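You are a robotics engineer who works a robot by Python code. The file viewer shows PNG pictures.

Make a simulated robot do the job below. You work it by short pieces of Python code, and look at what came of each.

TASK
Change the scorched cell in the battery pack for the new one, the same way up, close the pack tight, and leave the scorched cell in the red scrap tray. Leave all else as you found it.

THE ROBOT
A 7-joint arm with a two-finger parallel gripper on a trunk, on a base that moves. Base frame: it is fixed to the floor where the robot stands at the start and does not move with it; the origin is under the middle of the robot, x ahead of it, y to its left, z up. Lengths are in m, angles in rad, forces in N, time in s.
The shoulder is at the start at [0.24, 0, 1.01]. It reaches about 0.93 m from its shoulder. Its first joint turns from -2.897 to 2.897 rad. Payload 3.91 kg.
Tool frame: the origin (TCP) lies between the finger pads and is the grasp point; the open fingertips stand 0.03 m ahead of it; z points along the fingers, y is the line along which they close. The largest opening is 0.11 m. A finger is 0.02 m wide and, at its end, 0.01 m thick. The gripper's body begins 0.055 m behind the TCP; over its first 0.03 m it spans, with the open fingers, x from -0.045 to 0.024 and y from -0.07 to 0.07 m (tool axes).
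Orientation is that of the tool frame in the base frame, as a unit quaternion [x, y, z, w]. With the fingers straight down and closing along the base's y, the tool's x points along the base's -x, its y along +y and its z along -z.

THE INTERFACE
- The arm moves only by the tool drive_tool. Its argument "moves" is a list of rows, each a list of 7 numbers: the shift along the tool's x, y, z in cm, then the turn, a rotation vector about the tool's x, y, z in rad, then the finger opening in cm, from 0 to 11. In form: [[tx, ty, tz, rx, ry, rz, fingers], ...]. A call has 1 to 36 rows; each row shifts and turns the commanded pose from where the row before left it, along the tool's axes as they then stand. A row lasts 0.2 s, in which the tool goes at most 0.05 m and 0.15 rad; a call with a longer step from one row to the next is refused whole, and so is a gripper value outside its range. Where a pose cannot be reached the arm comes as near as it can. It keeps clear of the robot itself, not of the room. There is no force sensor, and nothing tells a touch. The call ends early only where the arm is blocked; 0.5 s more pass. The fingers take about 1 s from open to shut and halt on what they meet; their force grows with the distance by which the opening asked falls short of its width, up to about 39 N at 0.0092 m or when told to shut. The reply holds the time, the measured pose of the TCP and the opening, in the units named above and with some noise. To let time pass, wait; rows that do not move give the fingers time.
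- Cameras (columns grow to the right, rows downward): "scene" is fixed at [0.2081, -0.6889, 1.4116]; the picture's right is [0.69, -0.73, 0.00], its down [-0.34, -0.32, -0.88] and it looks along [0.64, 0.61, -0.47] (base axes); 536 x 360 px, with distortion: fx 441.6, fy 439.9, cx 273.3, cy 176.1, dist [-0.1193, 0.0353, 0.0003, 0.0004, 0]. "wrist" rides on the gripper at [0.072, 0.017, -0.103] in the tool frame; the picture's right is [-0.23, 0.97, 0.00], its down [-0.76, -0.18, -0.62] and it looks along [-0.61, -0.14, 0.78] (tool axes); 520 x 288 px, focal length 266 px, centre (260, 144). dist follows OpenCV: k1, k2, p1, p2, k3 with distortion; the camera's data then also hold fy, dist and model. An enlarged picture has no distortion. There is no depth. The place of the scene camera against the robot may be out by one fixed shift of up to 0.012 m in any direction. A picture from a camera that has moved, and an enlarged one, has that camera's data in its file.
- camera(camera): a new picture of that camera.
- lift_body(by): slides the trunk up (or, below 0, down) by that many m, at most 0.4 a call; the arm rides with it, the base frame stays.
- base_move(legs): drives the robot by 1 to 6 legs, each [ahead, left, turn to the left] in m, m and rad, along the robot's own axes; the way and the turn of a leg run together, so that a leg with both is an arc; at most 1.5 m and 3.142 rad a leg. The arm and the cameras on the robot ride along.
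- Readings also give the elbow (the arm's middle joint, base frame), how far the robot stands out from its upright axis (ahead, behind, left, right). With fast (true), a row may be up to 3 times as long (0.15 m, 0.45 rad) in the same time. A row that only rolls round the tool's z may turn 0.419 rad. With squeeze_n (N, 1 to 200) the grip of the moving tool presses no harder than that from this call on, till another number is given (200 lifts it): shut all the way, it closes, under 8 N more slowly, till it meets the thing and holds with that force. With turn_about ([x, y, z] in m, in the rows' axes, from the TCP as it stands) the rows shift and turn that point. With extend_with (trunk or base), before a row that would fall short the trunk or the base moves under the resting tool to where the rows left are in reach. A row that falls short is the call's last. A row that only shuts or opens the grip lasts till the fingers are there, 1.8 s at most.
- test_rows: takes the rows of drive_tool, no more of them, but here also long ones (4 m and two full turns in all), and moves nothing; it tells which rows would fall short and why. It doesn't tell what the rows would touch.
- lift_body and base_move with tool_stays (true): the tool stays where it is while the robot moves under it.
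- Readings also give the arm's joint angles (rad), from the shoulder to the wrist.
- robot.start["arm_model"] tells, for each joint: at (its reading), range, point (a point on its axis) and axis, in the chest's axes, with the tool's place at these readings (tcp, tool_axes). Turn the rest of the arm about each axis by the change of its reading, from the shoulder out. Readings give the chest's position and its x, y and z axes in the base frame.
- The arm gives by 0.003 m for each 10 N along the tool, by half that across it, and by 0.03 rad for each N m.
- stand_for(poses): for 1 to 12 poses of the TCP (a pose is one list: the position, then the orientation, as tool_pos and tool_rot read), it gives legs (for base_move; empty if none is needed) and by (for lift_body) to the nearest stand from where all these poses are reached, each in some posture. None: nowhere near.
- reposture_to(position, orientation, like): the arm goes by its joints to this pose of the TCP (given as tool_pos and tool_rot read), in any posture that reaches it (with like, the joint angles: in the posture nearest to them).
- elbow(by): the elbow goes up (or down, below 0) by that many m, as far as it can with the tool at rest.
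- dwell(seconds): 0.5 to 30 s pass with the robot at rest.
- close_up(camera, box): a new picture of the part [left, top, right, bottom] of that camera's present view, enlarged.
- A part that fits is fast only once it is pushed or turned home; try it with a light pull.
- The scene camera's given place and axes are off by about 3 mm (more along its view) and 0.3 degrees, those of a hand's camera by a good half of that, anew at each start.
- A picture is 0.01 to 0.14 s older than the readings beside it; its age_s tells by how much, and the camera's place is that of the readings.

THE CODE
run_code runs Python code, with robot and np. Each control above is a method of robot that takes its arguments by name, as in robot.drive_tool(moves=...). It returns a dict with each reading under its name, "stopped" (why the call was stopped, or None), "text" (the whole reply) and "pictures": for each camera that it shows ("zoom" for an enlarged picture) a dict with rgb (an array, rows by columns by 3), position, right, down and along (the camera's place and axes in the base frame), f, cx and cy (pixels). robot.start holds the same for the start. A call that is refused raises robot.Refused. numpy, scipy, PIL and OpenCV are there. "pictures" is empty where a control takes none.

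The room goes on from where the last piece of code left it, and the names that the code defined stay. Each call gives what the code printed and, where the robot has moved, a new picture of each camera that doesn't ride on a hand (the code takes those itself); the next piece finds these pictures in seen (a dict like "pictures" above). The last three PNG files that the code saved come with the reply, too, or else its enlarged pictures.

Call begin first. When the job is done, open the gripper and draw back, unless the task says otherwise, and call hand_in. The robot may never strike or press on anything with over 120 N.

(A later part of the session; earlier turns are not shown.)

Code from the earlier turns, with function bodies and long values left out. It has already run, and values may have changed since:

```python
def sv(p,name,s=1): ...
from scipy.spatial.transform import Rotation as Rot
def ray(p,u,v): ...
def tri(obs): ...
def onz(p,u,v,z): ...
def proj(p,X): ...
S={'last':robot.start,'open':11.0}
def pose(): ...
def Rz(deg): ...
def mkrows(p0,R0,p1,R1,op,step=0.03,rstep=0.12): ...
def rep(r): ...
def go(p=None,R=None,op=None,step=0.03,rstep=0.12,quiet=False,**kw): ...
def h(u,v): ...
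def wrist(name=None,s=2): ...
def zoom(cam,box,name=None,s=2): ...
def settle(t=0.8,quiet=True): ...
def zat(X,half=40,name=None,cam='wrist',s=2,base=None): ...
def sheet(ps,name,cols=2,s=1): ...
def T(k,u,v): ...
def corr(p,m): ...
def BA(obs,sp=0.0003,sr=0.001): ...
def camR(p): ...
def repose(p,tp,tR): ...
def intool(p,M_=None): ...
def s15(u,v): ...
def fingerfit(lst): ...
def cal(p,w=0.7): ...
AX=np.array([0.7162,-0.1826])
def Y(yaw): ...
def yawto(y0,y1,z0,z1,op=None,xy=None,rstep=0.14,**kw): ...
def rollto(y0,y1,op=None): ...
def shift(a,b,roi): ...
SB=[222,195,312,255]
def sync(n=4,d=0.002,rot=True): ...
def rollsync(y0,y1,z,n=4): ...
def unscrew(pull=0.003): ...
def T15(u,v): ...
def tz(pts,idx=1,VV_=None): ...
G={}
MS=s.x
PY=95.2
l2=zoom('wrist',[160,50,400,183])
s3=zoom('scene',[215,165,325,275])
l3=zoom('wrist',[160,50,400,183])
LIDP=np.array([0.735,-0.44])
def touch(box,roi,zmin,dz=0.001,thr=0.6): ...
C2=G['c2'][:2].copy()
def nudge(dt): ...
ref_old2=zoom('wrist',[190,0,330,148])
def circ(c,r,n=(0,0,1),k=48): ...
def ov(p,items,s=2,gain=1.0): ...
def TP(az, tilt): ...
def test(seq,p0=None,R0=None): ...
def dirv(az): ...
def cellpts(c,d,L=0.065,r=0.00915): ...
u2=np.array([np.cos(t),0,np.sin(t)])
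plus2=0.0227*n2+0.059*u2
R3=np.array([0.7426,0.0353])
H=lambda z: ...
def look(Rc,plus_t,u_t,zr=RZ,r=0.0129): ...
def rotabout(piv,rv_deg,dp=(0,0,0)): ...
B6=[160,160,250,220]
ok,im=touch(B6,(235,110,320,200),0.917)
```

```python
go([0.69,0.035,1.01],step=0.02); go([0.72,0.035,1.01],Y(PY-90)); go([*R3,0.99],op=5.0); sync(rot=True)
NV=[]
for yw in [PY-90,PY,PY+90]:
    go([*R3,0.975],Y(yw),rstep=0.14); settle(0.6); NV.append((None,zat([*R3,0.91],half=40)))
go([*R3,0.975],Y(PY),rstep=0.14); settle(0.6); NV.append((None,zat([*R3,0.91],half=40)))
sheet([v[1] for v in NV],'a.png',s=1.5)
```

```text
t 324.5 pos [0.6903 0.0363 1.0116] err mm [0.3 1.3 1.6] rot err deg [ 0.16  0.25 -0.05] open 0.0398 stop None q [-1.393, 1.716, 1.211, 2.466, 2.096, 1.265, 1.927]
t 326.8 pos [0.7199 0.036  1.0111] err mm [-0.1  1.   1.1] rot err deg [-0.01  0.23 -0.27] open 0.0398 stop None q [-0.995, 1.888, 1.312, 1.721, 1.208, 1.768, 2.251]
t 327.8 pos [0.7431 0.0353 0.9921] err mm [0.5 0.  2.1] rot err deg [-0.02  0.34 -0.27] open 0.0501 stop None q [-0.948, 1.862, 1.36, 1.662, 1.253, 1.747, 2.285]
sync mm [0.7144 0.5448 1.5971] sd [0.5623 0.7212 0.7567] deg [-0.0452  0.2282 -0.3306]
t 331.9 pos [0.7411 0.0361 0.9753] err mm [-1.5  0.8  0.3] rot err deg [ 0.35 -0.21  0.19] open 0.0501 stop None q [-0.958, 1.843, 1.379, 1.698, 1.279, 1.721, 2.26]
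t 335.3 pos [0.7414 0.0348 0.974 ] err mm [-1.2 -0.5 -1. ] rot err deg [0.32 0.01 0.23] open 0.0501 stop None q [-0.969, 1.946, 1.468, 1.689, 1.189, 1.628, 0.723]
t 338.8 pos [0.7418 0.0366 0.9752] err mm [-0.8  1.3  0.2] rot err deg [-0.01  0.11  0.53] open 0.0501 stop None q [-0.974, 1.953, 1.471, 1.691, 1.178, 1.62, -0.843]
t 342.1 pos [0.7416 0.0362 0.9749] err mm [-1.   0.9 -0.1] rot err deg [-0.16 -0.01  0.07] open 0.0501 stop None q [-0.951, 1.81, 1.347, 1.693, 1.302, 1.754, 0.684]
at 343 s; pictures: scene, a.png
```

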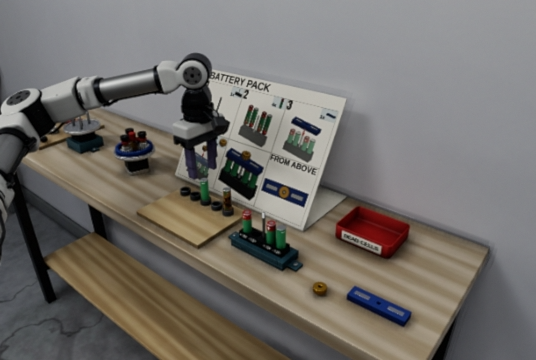

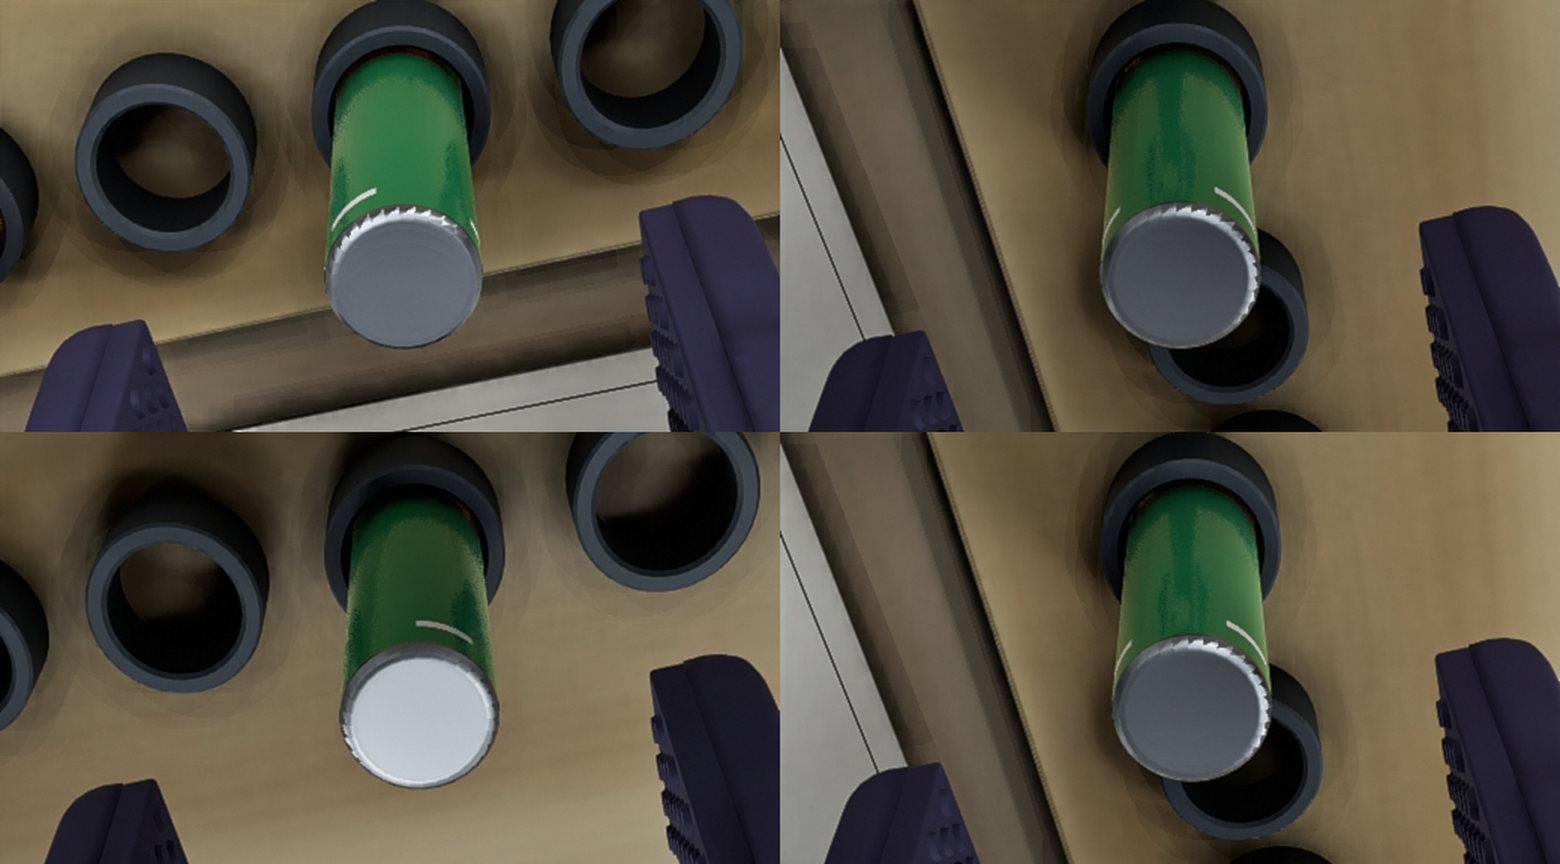

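```python
X,e=tz([(404,283),(1179,281),(418,720),(1191,714)],1,NV); print(X,e*1000); NC2=X
print(onz(intool(NV[3][1]),*s15(1191-780,714-432),0.975-X[2]))
go([X[0],X[1],X[2]+0.010],op=3.6,step=0.01); settle(0.5,False)
b=zoom('wrist',[190,70,330,148]); sv({'rgb':ov(b,[(intool(b),cellpts([0,0,0.010],[0,0,1]),(255,255,0))],gain=1.3)},'a.png')
```

```text
[0.7433 0.0349 0.9274] [0.3537 0.1197 0.361  0.1294]
[ 0.0003 -0.0012  0.0476]
t 343.9 pos [0.7416 0.036  0.9367] err mm [-1.7285  1.0694 -0.706 ] rot err deg [-0.16 -0.01  0.23] open 0.037 stop None q [-0.958, 1.765, 1.4, 1.731, 1.349, 1.705, 0.672]
t 344.4 pos [0.7416 0.036  0.9365] err mm [-1.7285  1.0694 -0.906 ] rot err deg [-0.16 -0.01  0.23] open 0.0402 stop None q [-0.958, 1.763, 1.4, 1.731, 1.349, 1.705, 0.672]
at 344 s; pictures: scene, a.png
```

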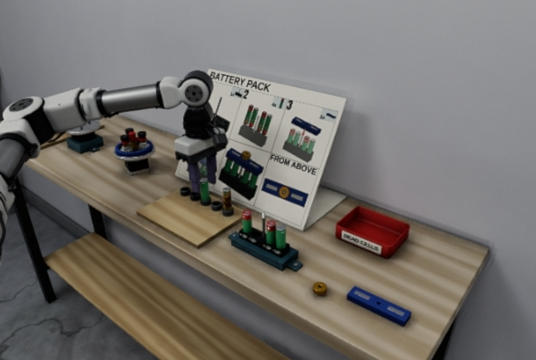

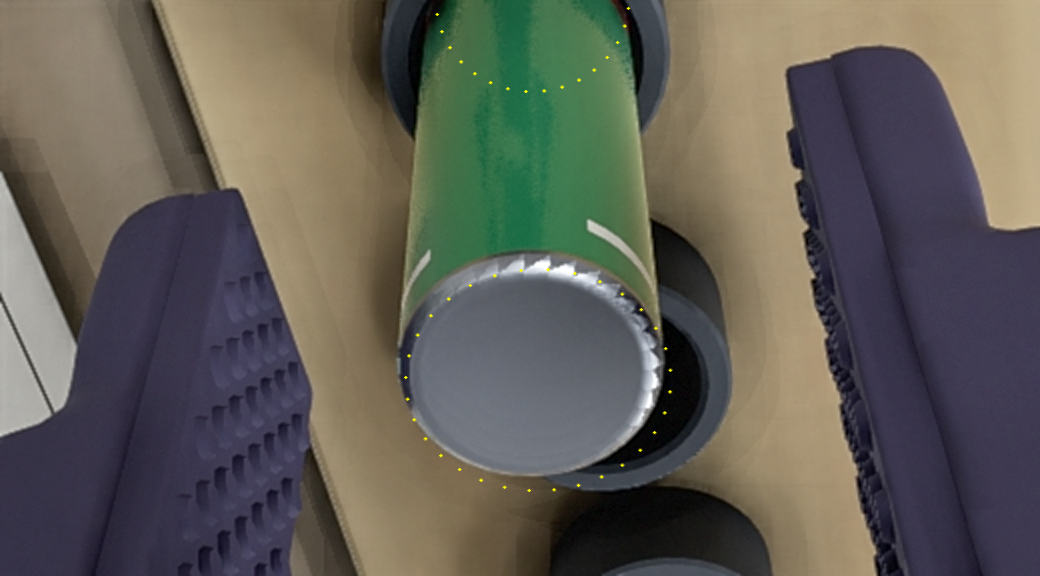

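```python
nudge([0.0005,-0.0005,0]); go(op=0,squeeze_n=20); settle(0.5)
go(S['cp']+[0,0,0.02],step=0.004); go([*R3,1.04],step=0.02); settle(0.5)
b=zoom('wrist',[190,10,330,148]); sv({'rgb':ov(b,[(intool(b),cellpts([0,0,0.010],[0,0,1]),(255,255,0))],gain=1.3,s=3)},'a.png')
go([*C2,1.04]); sync(rot=False); settle(0.5,False)
c=zoom('wrist',[190,0,330,78]); q=cal(c)
HZ=0.888
items=[(q,circ([*G['c1'][:2],0.928],0.00915),(255,255,0)),(q,circ([*G['c3'][:2],0.928],0.00915),(255,255,0)),(q,circ(G['rod'],0.002,k=12),(255,255,0)),(q,circ([*C2,HZ],0.011),(255,0,255))]
sv({'rgb':ov(c,items,gain=1.8)},'b.png')
d=zoom('scene',SB); qs=corr(d,MS); sv({'rgb':ov(d,[(qs,i[1],i[2]) for i in items]+[(qs,cellpts(S['cp']-[0,0,0.01],[0,0,-1]),(0,255,255))],gain=1.8)},'c.png')
```

```text
t 346.1 pos [0.743  0.0342 0.9386] err mm [-0.3285 -0.7306  1.194 ] rot err deg [-0.16 -0.01  0.23] open 0.0174 stop None q [-0.955, 1.765, 1.4, 1.728, 1.349, 1.705, 0.672]
t 347.9 pos [0.7434 0.035  0.9572] err mm [ 0.0715  0.0694 -0.206 ] rot err deg [-0.16 -0.01  0.23] open 0.0174 stop None q [-0.949, 1.791, 1.374, 1.705, 1.321, 1.731, 0.677]
t 349.4 pos [0.7431 0.0339 1.0391] err mm [ 0.5 -1.4 -0.9] rot err deg [-0.16 -0.01  0.23] open 0.0174 stop None q [-0.918, 1.897, 1.279, 1.583, 1.223, 1.843, 0.714]
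t 351.7 pos [ 0.7151 -0.1651  1.0403] err mm [ 0.9044 -1.7666  0.3   ] rot err deg [0.08 0.08 0.23] open 0.0174 stop None q [-0.538, 1.972, 1.346, 1.59, 1.155, 1.772, 0.335]
sync mm [ 0.8708 -1.2472 -1.8334] sd [0.6332 0.7975 0.914 ] deg [0.0469 0.0492 0.1848]
t 355.4 pos [ 0.7141 -0.1622  1.0405] err mm [-0.0956  1.1334  0.5   ] rot err deg [0.08 0.08 0.23] open 0.0174 stop None q [-0.548, 1.972, 1.342, 1.595, 1.155, 1.773, 0.34]
at 355 s; pictures: scene, a.png, b.png, c.png
```

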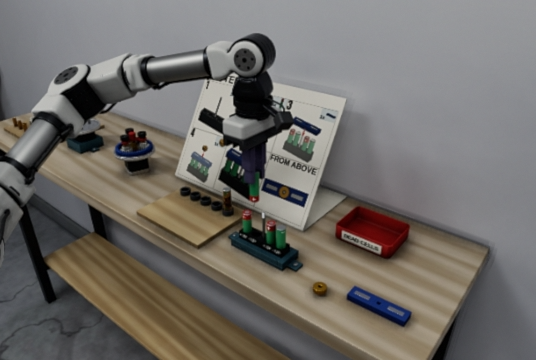

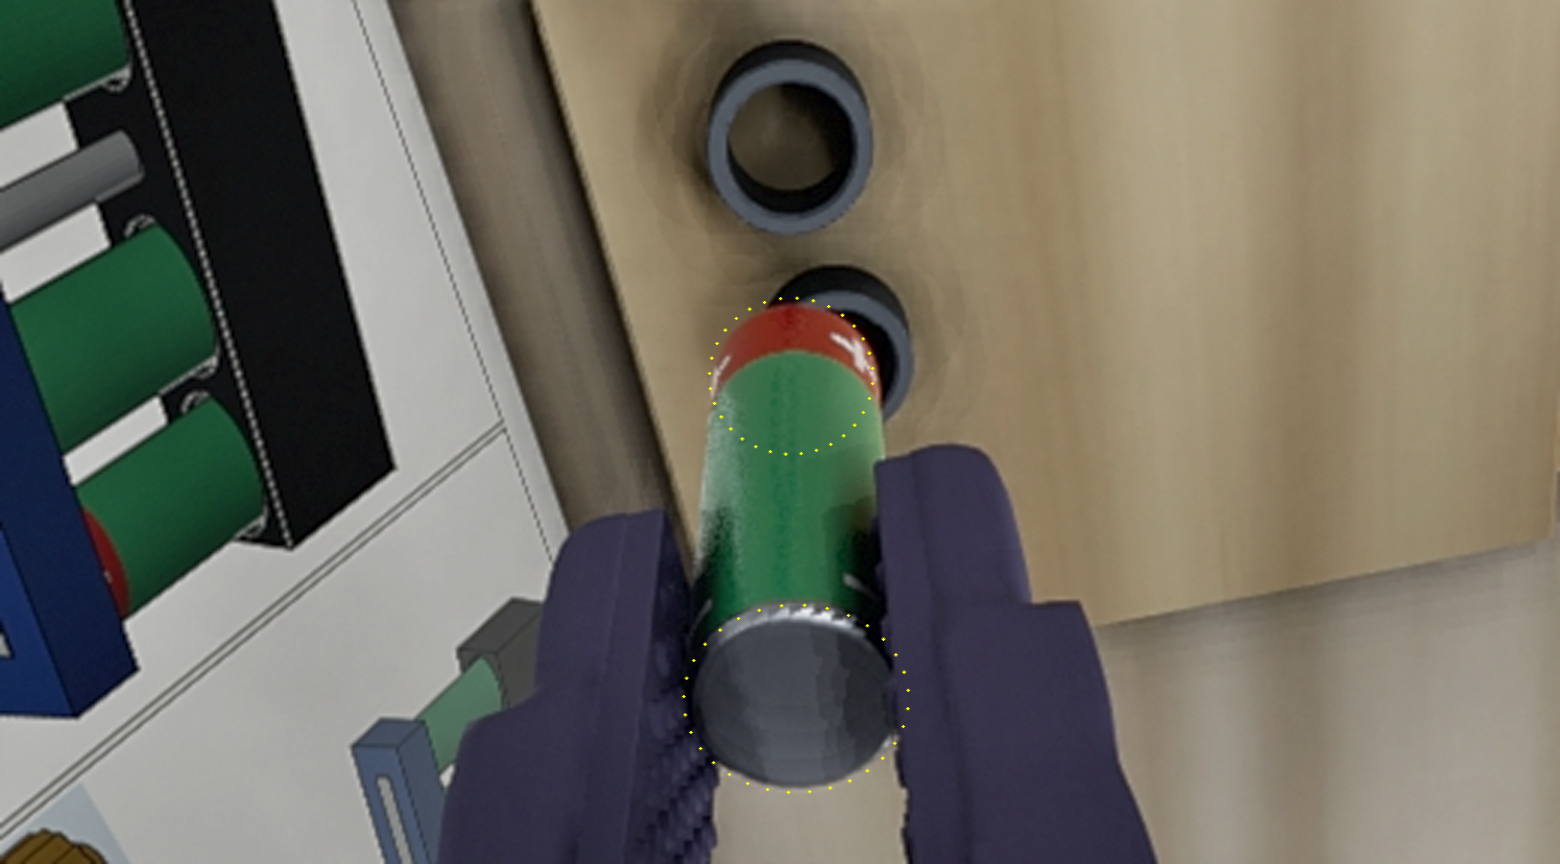

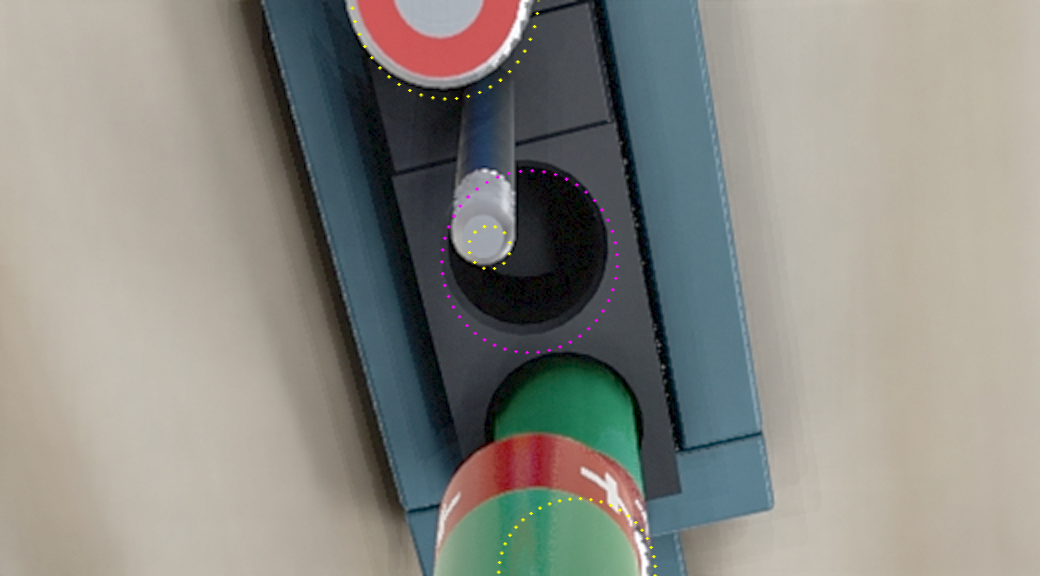

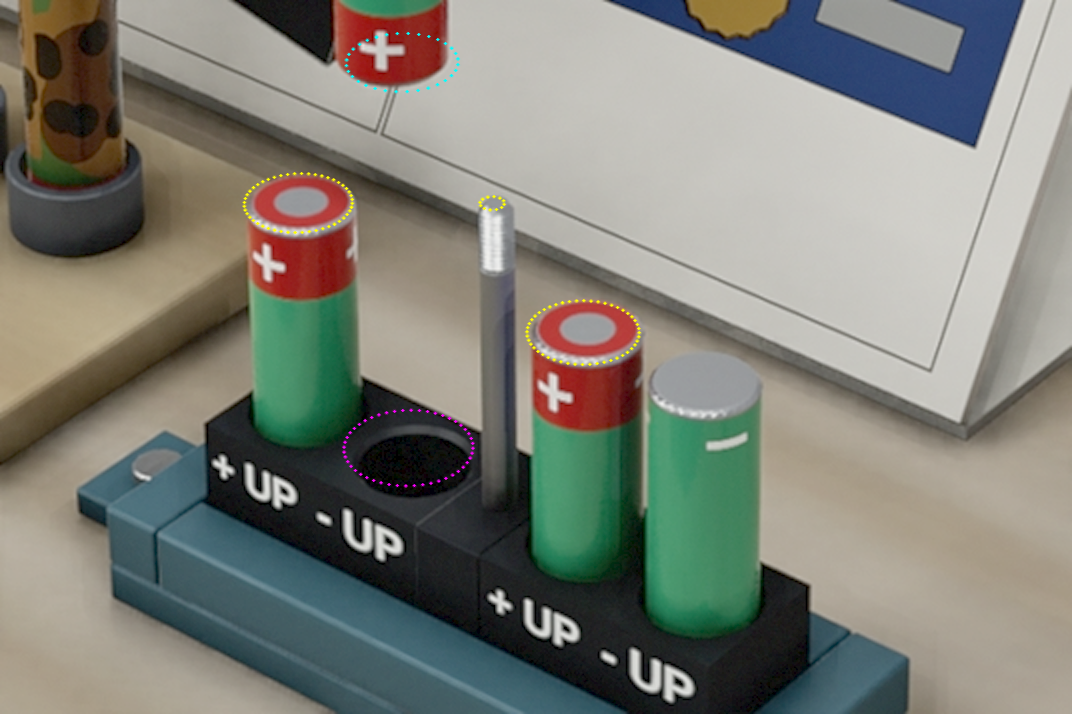

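```python
def wnudge(d):
    p=S['cp'].copy(); go(p+np.array(d),quiet=True); S['cp']=p
wnudge([0.0008,-0.0015,0]); go([*C2,0.975],step=0.01); settle(0.5,False)
r2_=zoom('wrist',[190,0,330,148])
go([*C2,0.964],step=0.005); settle(0.5,False)
HZ=0.886
def look2():
    c=zoom('wrist',[215,10,305,60]); q=cal(c)
    sv({'rgb':ov(c,[(q,circ([*C2,HZ],0.0103),(255,0,255)),(q,circ(G['rod'],0.002,k=12),(255,255,0))],gain=2.0)},'b.png')
    d=zoom('scene',[226,212,286,252]); sv({'rgb':ov(d,[],gain=2.0)},'c.png'); return c,d
look2(); sheet([ov(ref_old2,[],gain=1.8),ov(r2_,[],gain=1.8)],'a.png',cols=1)
```

```text
t 357.8 pos [ 0.7147 -0.1653  0.9749] err mm [ 0.5044 -1.9666 -0.1   ] rot err deg [0.08 0.08 0.23] open 0.0174 stop None q [-0.56, 1.894, 1.417, 1.689, 1.229, 1.679, 0.304]
t 358.3 pos [ 0.7147 -0.1652  0.9746] err mm [ 0.5044 -1.8666 -0.4   ] rot err deg [0.08 0.08 0.23] open 0.0174 stop None q [-0.56, 1.894, 1.417, 1.689, 1.23, 1.679, 0.304]
t 359.1 pos [ 0.7156 -0.1633  0.9645] err mm [1.4044 0.0334 0.5   ] rot err deg [0.08 0.08 0.23] open 0.0174 stop None q [-0.565, 1.88, 1.431, 1.703, 1.244, 1.663, 0.302]
t 359.6 pos [ 0.7155 -0.1634  0.9647] err mm [ 1.3044 -0.0666  0.7   ] rot err deg [0.08 0.08 0.23] open 0.0174 stop None q [-0.565, 1.881, 1.431, 1.703, 1.243, 1.663, 0.302]
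at 360 s; pictures: scene, b.png, c.png, a.png
```

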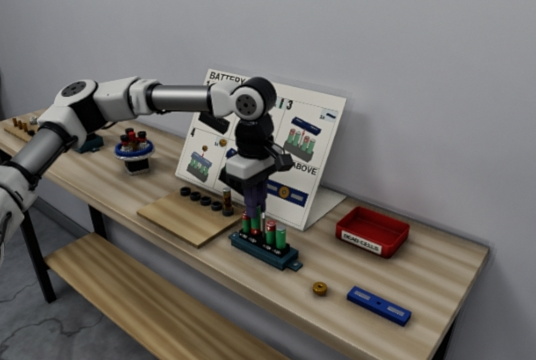

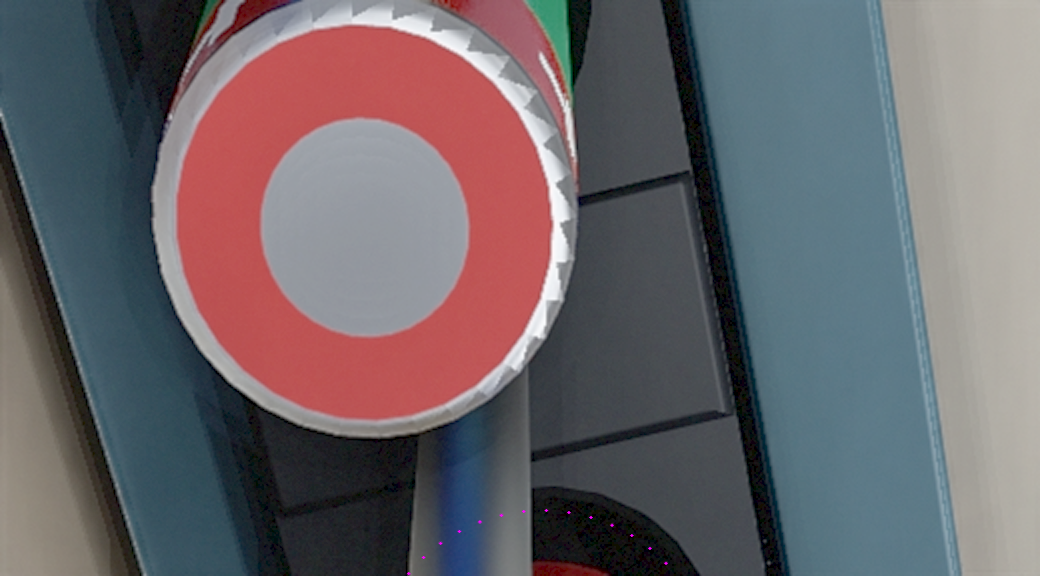

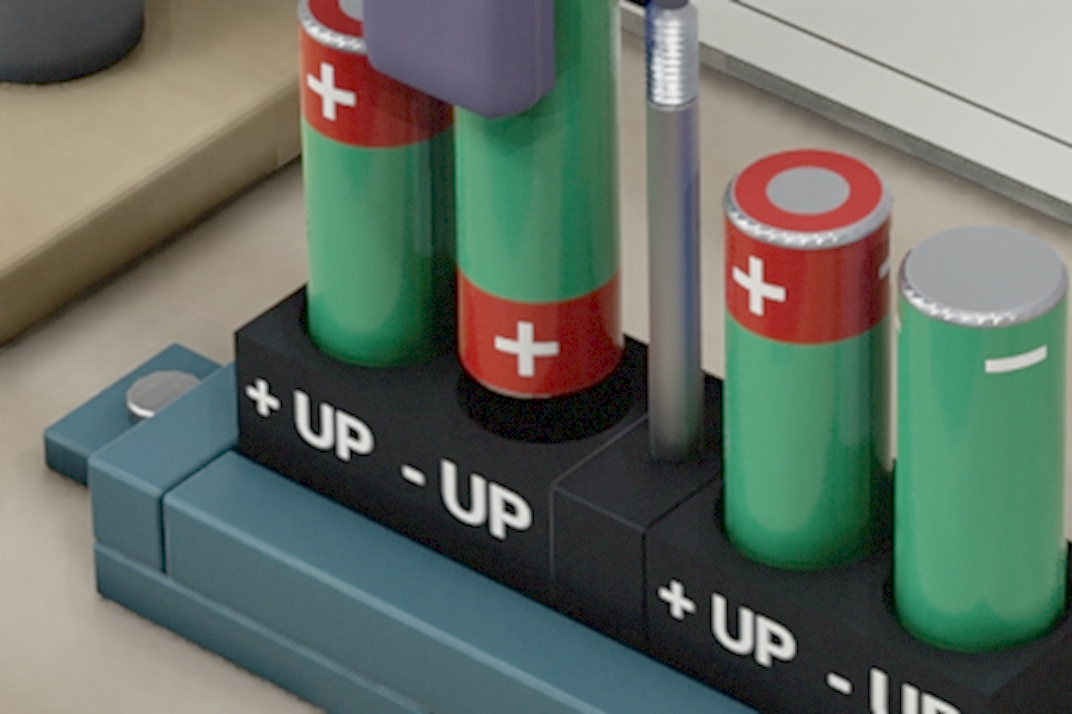

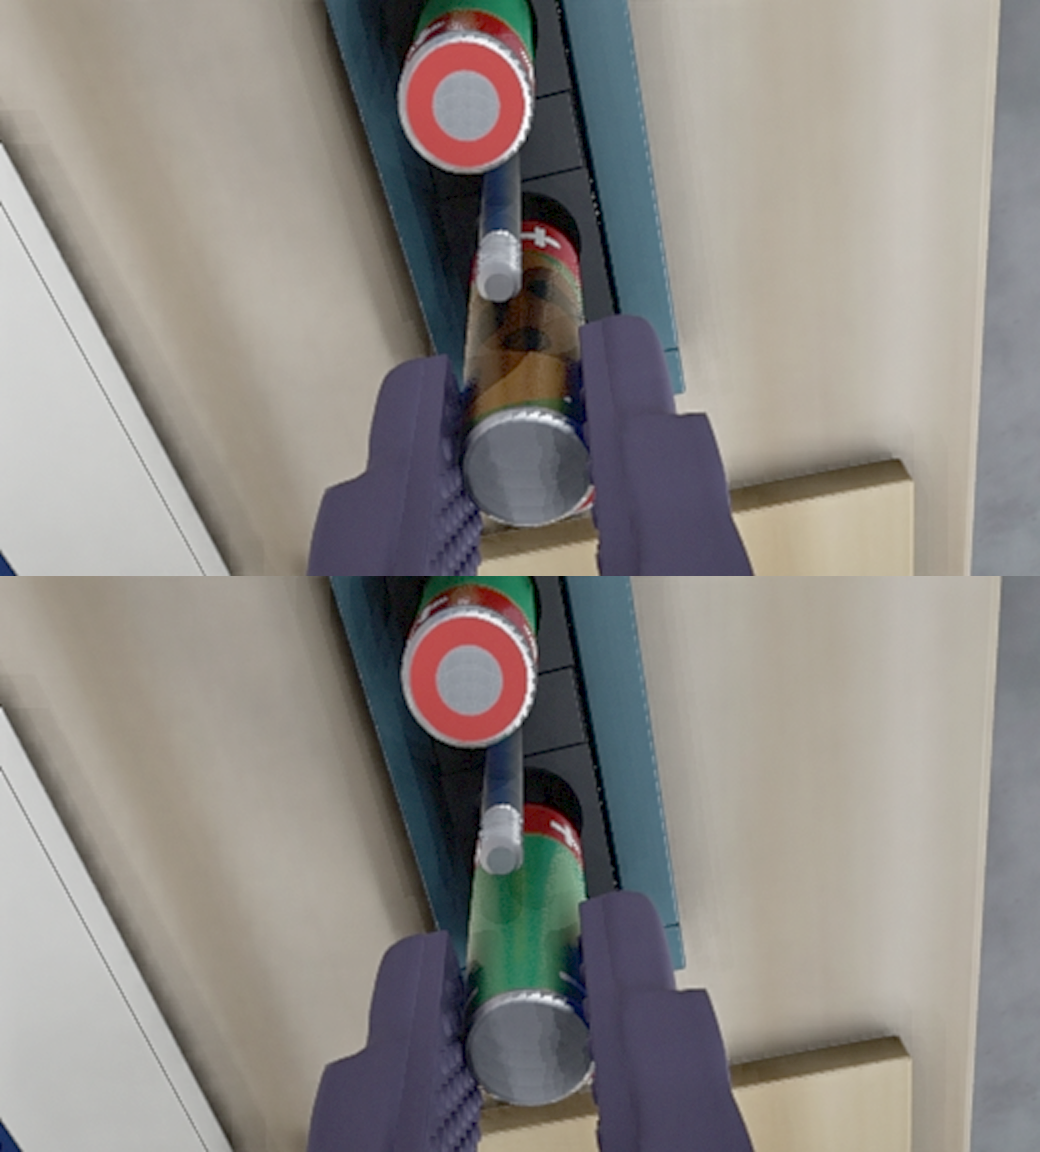

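```python
wnudge([0.0,-0.0011,0]); settle(0.5); d0=zoom('scene',[226,212,286,252])
go([*C2,0.954],step=0.0017); settle(0.5,False); d1=zoom('scene',[226,212,286,252]); r3_=zoom('wrist',[190,0,330,148])
sheet([ov(d0,[],gain=2,s=1),ov(d1,[],gain=2,s=1),ov(r3_,[],gain=1.8,s=1)],'a.png',s=1.4)
```

```text
t 362.1 pos [ 0.7146 -0.1654  0.9533] err mm [ 0.4044 -2.0666 -0.7   ] rot err deg [0.08 0.08 0.23] open 0.0174 stop None q [-0.564, 1.869, 1.445, 1.716, 1.257, 1.648, 0.293]
t 362.6 pos [ 0.7146 -0.1654  0.953 ] err mm [ 0.4044 -2.0666 -1.    ] rot err deg [0.08 0.08 0.23] open 0.0174 stop None q [-0.564, 1.868, 1.445, 1.716, 1.257, 1.648, 0.293]
at 363 s; pictures: scene, a.png
```

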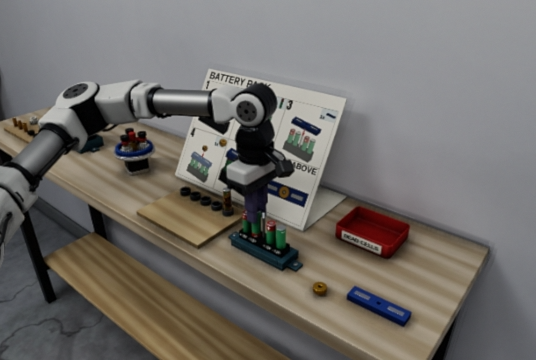

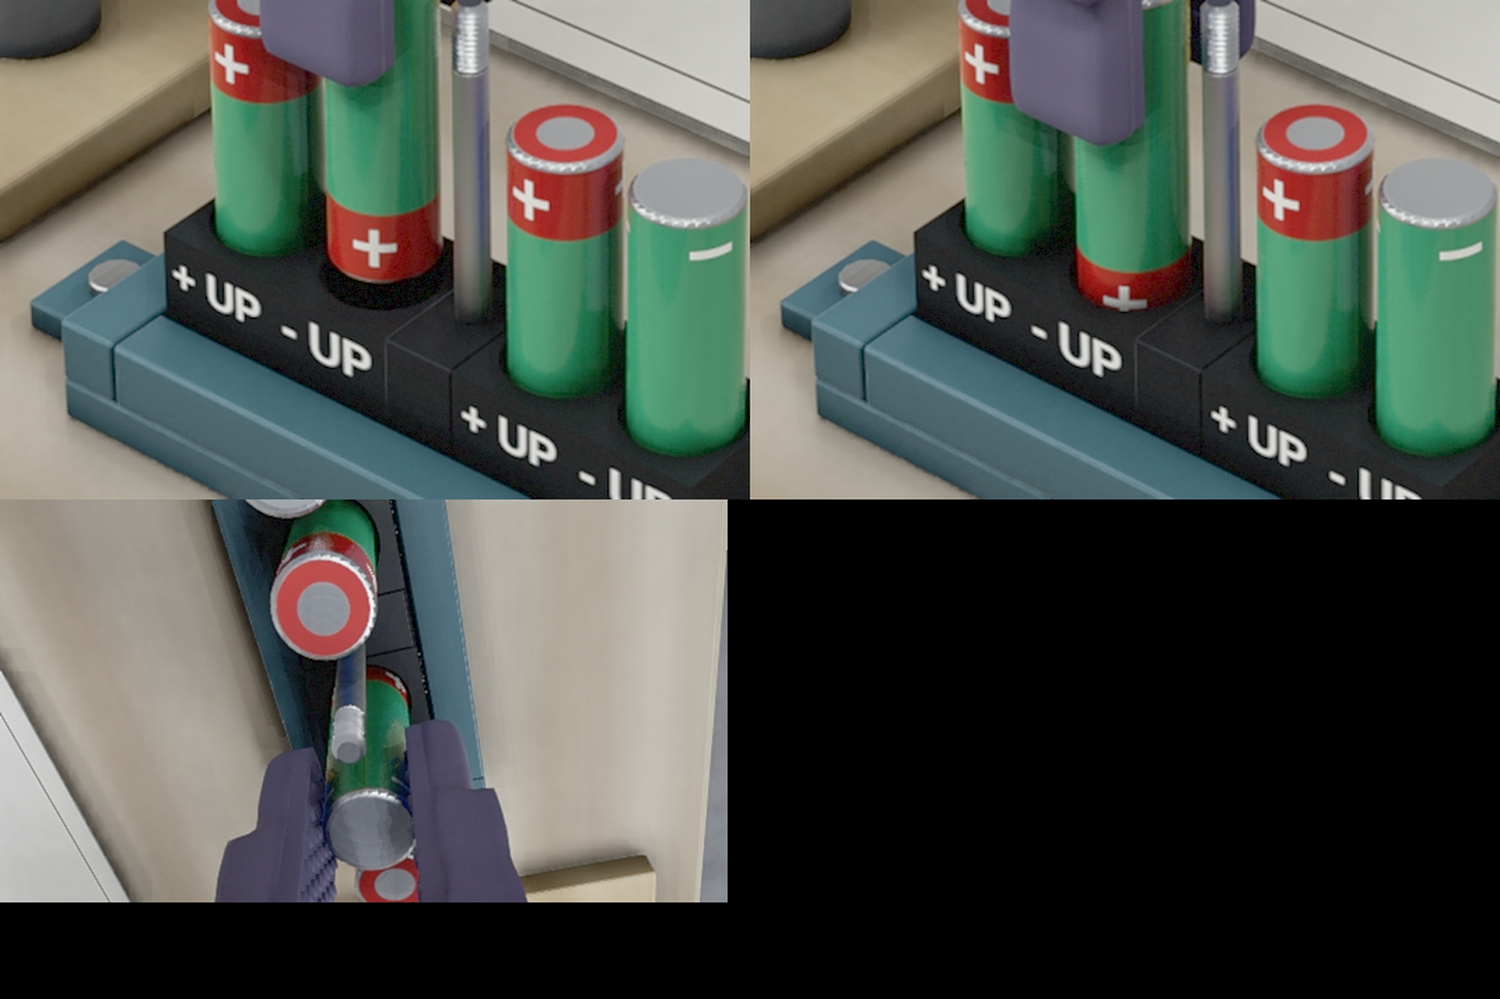

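```python
go([*C2,0.939],step=0.002)
def touch(box,roi,zmin,dz=0.001,thr=0.6,need=2):
    prev=zoom('scene',box); still=0
    while S['cp'][2]-dz>=zmin-1e-6:
        go(S['cp']-[0,0,dz],quiet=True); cur=zoom('scene',box); sh=shift(prev,cur,roi); prev=cur
        print(round(S['cp'][2],4),S['last']['tool_pos'],sh)
        still=still+1 if abs(sh[1])<thr else 0
        if still>=need: return True,cur
    return False,prev
ok,im=touch(SB,(130,60,185,160),0.934); print(ok)
go(S['cp']+[0,0,0.0015],quiet=True); go(op=3.6); go([*C2,0.99],step=0.01); sync(rot=False)
CV2=[]
for yw in [PY-90,PY]:
    go([*C2,0.985],Y(yw),op=6,rstep=0.14); settle(0.6); CV2.append((None,zat([*C2,0.925],half=40)))
go([*C2,1.02]); d=zoom('scene',SB,'b.png')
sheet([v[1] for v in CV2],'a.png',s=1.5)
```

```text
t 364.6 pos [ 0.7151 -0.1637  0.9395] err mm [ 0.9044 -0.3666  0.5   ] rot err deg [0.08 0.08 0.23] open 0.0174 stop None q [-0.565, 1.85, 1.466, 1.73, 1.278, 1.627, 0.288]
0.938 [0.7153, -0.1642, 0.9393] (-0.09, 0.07, 0.99)
0.937 [0.7153, -0.1642, 0.9392] (-0.05, 0.07, 1.0)
True
t 366.8 pos [ 0.7154 -0.1642  0.9393] err mm [ 1.2044 -0.8666  0.8   ] rot err deg [0.08 0.08 0.23] open 0.0364 stop None q [-0.565, 1.852, 1.466, 1.731, 1.278, 1.627, 0.286]
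t 368.5 pos [ 0.7147 -0.1656  0.991 ] err mm [ 0.5044 -2.2666  1.    ] rot err deg [0.08 0.08 0.23] open 0.0364 stop None q [-0.553, 1.906, 1.391, 1.669, 1.216, 1.709, 0.307]
sync mm [ 0.4956 -2.4564 -0.7147] sd [0.4659 0.5967 0.8988] deg [ 0.081  -0.0238  0.186 ]
t 374.7 pos [ 0.7154 -0.1626  0.9858] err mm [1.2044 0.7334 0.8   ] rot err deg [-0.23  0.1   0.19] open 0.0603 stop None q [-0.543, 1.803, 1.316, 1.681, 1.304, 1.789, 1.85]
t 378.2 pos [ 0.7149 -0.1625  0.9858] err mm [0.7044 0.8334 0.8   ] rot err deg [0.16 0.01 0.39] open 0.0603 stop None q [-0.569, 1.95, 1.442, 1.679, 1.178, 1.653, 0.325]
t 379.6 pos [ 0.7156 -0.1638  1.0201] err mm [ 1.4044 -0.4666  0.1   ] rot err deg [ 0.24  0.09 -0.01] open 0.0603 stop None q [-0.559, 1.99, 1.401, 1.621, 1.14, 1.707, 0.349]
at 380 s; pictures: scene, b.png, a.png
```

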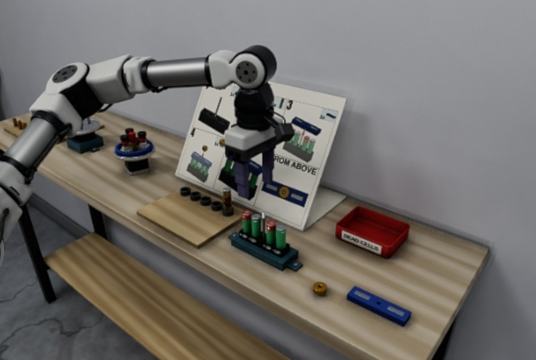

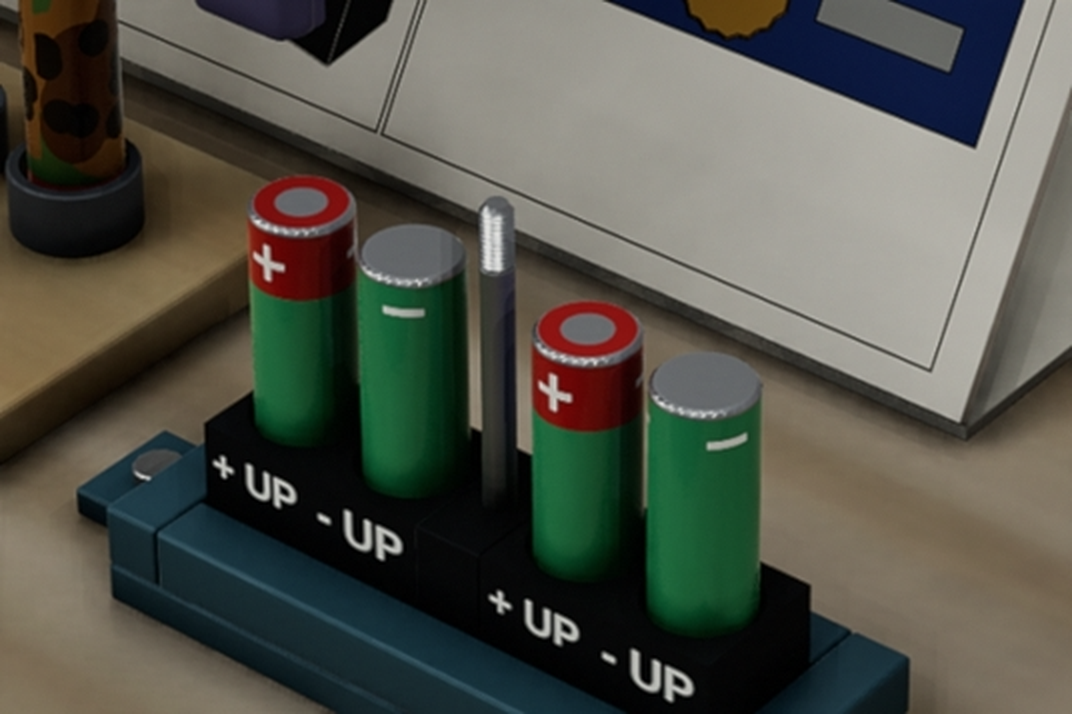

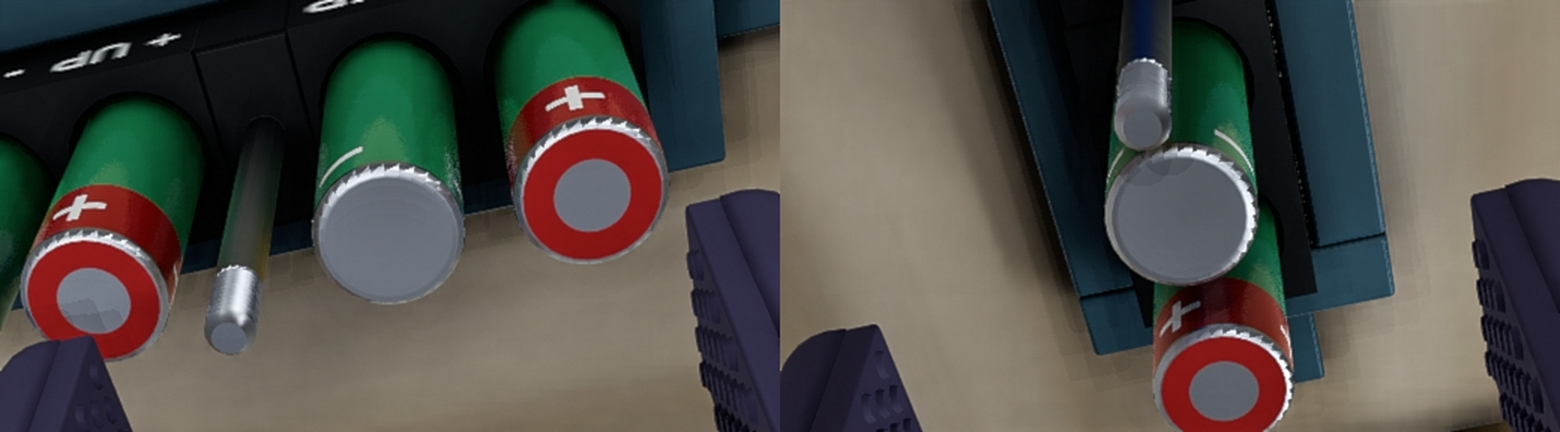

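```python
VV_=CV2
for n,pts in dict(c2=[(388,238),(1180,220)],c1=[(591,195),(1224,391)],rod=[(230,339),(1141,129)]).items():
    X,e=tz(pts,1,CV2); print(n,X,G[n],e*1000)
go([*LIDP,1.02],op=5.0); go([*LIDP,0.92],step=0.025); sync(rot=False); go([*LIDP,0.882],step=0.012); settle(0.5,False)
b=zoom('wrist',[160,50,400,183]); sheet([ov(l3,[],gain=1.5),ov(b,[],gain=1.5)],'a.png',cols=1)
```

```text
c2 [ 0.7143 -0.1648  0.9277] [ 0.7142 -0.1633  0.9281] [0.324 0.324]
c1 [ 0.712  -0.1404  0.9279] [ 0.712  -0.1397  0.9281] [0.2497 0.2497]
rod [ 0.7161 -0.1831  0.9447] [ 0.7159 -0.1822  0.9453] [0.1762 0.1762]
t 382.1 pos [ 0.7364 -0.4379  1.0194] err mm [ 1.4  2.1 -0.6] rot err deg [0.22 0.42 0.07] open 0.0501 stop None q [0.332, 1.934, 1.648, 0.744, 1.262, 1.792, 0.382]
t 383.2 pos [ 0.737  -0.4398  0.92  ] err mm [2.  0.2 0. ] rot err deg [0.31 0.34 0.07] open 0.0501 stop None q [0.253, 1.815, 1.682, 0.935, 1.306, 1.634, 0.297]
sync mm [1.3571 0.5528 0.2272] sd [0.6815 0.8147 0.8112] deg [0.1851 0.2678 0.0661]
t 387.7 pos [ 0.7358 -0.4389  0.8827] err mm [0.8 1.1 0.7] rot err deg [0.31 0.34 0.07] open 0.0501 stop None q [0.236, 1.77, 1.702, 0.984, 1.33, 1.58, 0.272]
t 388.2 pos [ 0.7355 -0.4386  0.8828] err mm [0.5 1.4 0.8] rot err deg [0.15 0.33 0.07] open 0.0501 stop None q [0.234, 1.77, 1.702, 0.988, 1.33, 1.578, 0.271]
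at 388 s; pictures: scene, a.png
```

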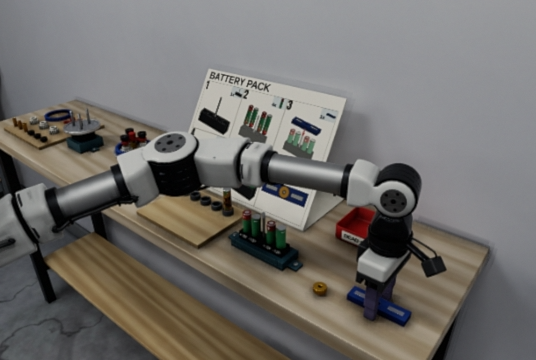

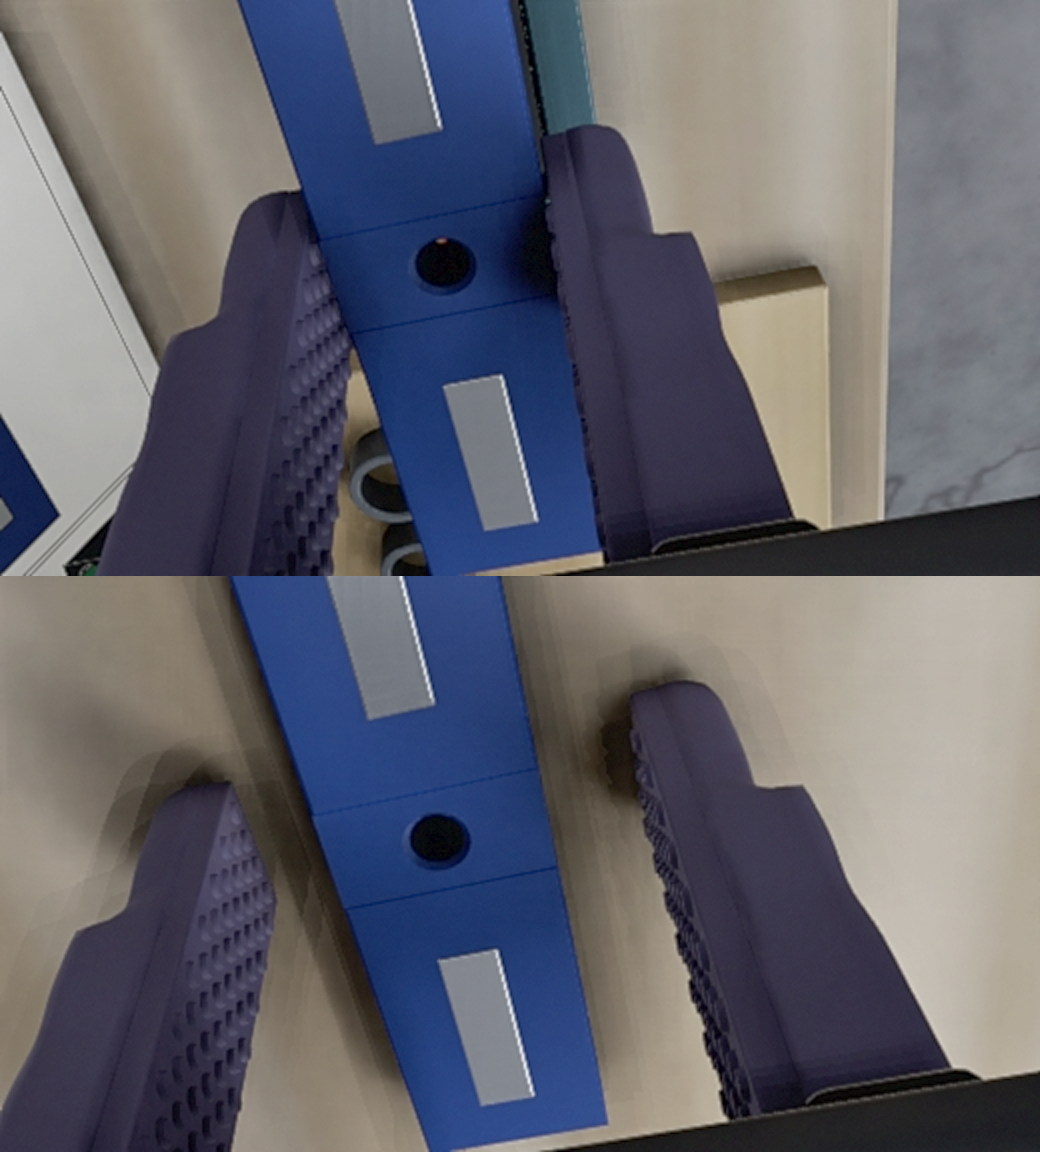

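```python
nudge([0,-0.0006,0]); go(op=0,squeeze_n=20); settle(0.5)
go([*LIDP,0.90],step=0.006); go([*LIDP,1.0115],step=0.025); go([*AX,1.0115]); sync(rot=False); settle(0.5,False)
b=zoom('wrist',[160,50,400,183]); sheet([ov(l3,[],gain=1.5),ov(b,[],gain=1.5)],'a.png',cols=1)
s3b=zoom('scene',[215,165,325,275]); sheet([s3,s3b],'b.png',s=1.5)
print('jig',shift(l3,b,(262,16,310,60)),'lid',shift(l3,b,(170,30,250,160)),'wood',shift(l3,b,(370,120,430,170)),'scene lid',shift(s3,s3b,(255,80,340,145)))
```

```text
t 390.2 pos [ 0.7362 -0.4399  0.8833] err mm [1.2 0.1 1.3] rot err deg [0.15 0.33 0.07] open 0.0277 stop None q [0.236, 1.77, 1.702, 0.979, 1.33, 1.58, 0.278]
t 391.6 pos [ 0.7355 -0.4387  0.8994] err mm [ 0.5  1.3 -0.6] rot err deg [0.15 0.33 0.07] open 0.0277 stop None q [0.239, 1.792, 1.691, 0.97, 1.319, 1.604, 0.281]
t 393.1 pos [ 0.7366 -0.4395  1.0115] err mm [1.6 0.5 0. ] rot err deg [0.15 0.33 0.07] open 0.0277 stop None q [0.325, 1.922, 1.641, 0.766, 1.272, 1.78, 0.37]
t 395.3 pos [ 0.7151 -0.1819  1.0136] err mm [-1.1  0.7  2.1] rot err deg [0.16 0.01 0.07] open 0.0277 stop None q [-0.515, 1.99, 1.428, 1.611, 1.145, 1.688, 0.328]
sync mm [0.8744 1.2793 0.6262] sd [0.66   0.4973 0.7212] deg [0.2265 0.0208 0.0577]
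t 398.7 pos [ 0.7152 -0.1833  1.0125] err mm [-1.  -0.7  1. ] rot err deg [0.16 0.01 0.07] open 0.0277 stop None q [-0.511, 1.991, 1.429, 1.613, 1.143, 1.688, 0.323]
jig (-3.79, 0.59, 0.99) lid (-0.85, -2.22, 0.98) wood (-3.39, 3.78, 0.99) scene lid (0.51, 3.4, 0.97)
at 399 s; pictures: scene, a.png, b.png
```

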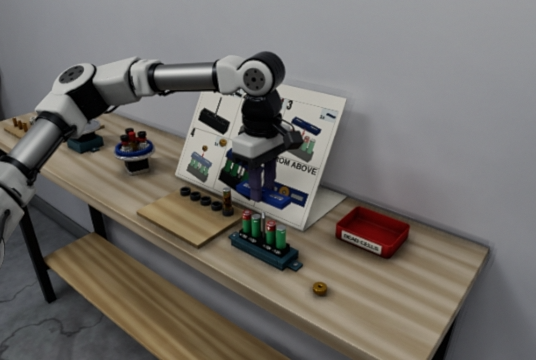

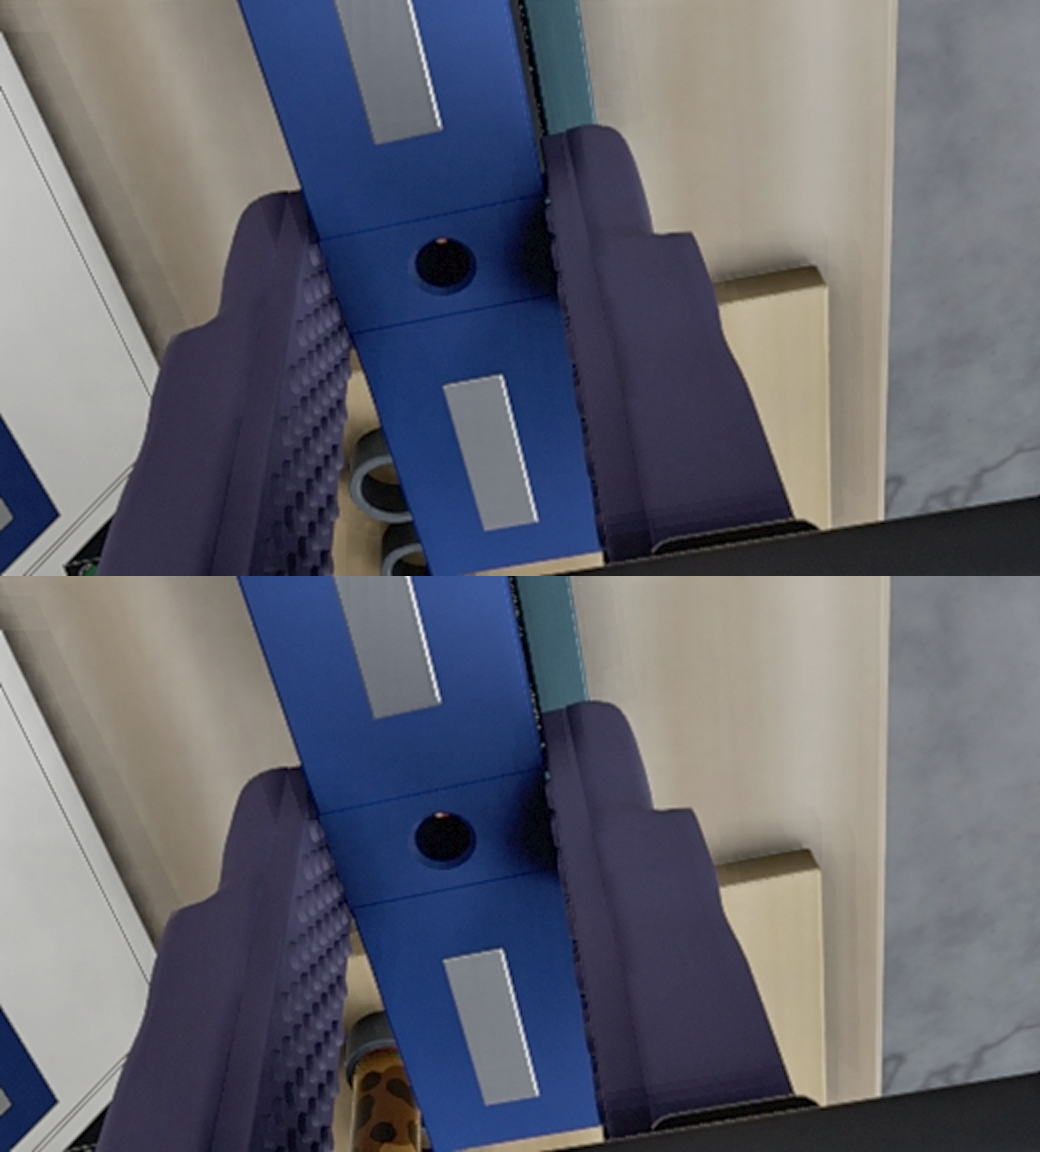

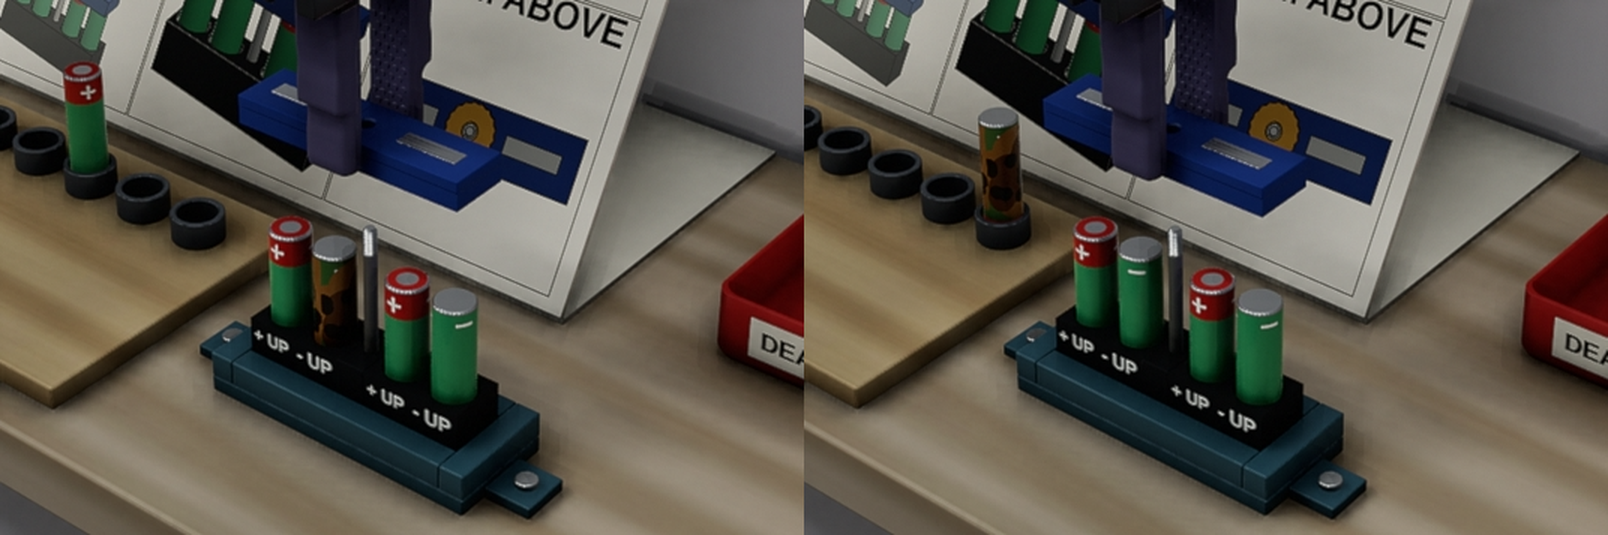

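```python
wnudge([0.0009,0.0008,0]); go([*AX,0.981],step=0.008); settle(0.5,False)
b=zoom('wrist',[160,50,400,183]); d=zoom('scene',[235,192,295,232])
print('hole in tool',onz(intool(b),*h(444,838-576),0.020))
# jig edge in tool axes, then and now
sheet([ov(l2,[],gain=1.6),ov(b,[],gain=1.6)],'a.png',cols=1); sv({'rgb':ov(d,[],gain=1.5)},'b.png')
```

```text
t 400.4 pos [ 0.7162 -0.1836  0.9811] err mm [ 0.  -1.   0.1] rot err deg [0.24 0.09 0.07] open 0.0277 stop None q [-0.517, 1.953, 1.466, 1.653, 1.182, 1.641, 0.307]
t 400.9 pos [ 0.7162 -0.1837  0.9814] err mm [ 0.  -1.1  0.4] rot err deg [0.24 0.09 0.07] open 0.0277 stop None q [-0.517, 1.953, 1.466, 1.653, 1.182, 1.641, 0.309]
hole in tool [0.0007 0.0002 0.02  ]
at 401 s; pictures: scene, a.png, b.png
```

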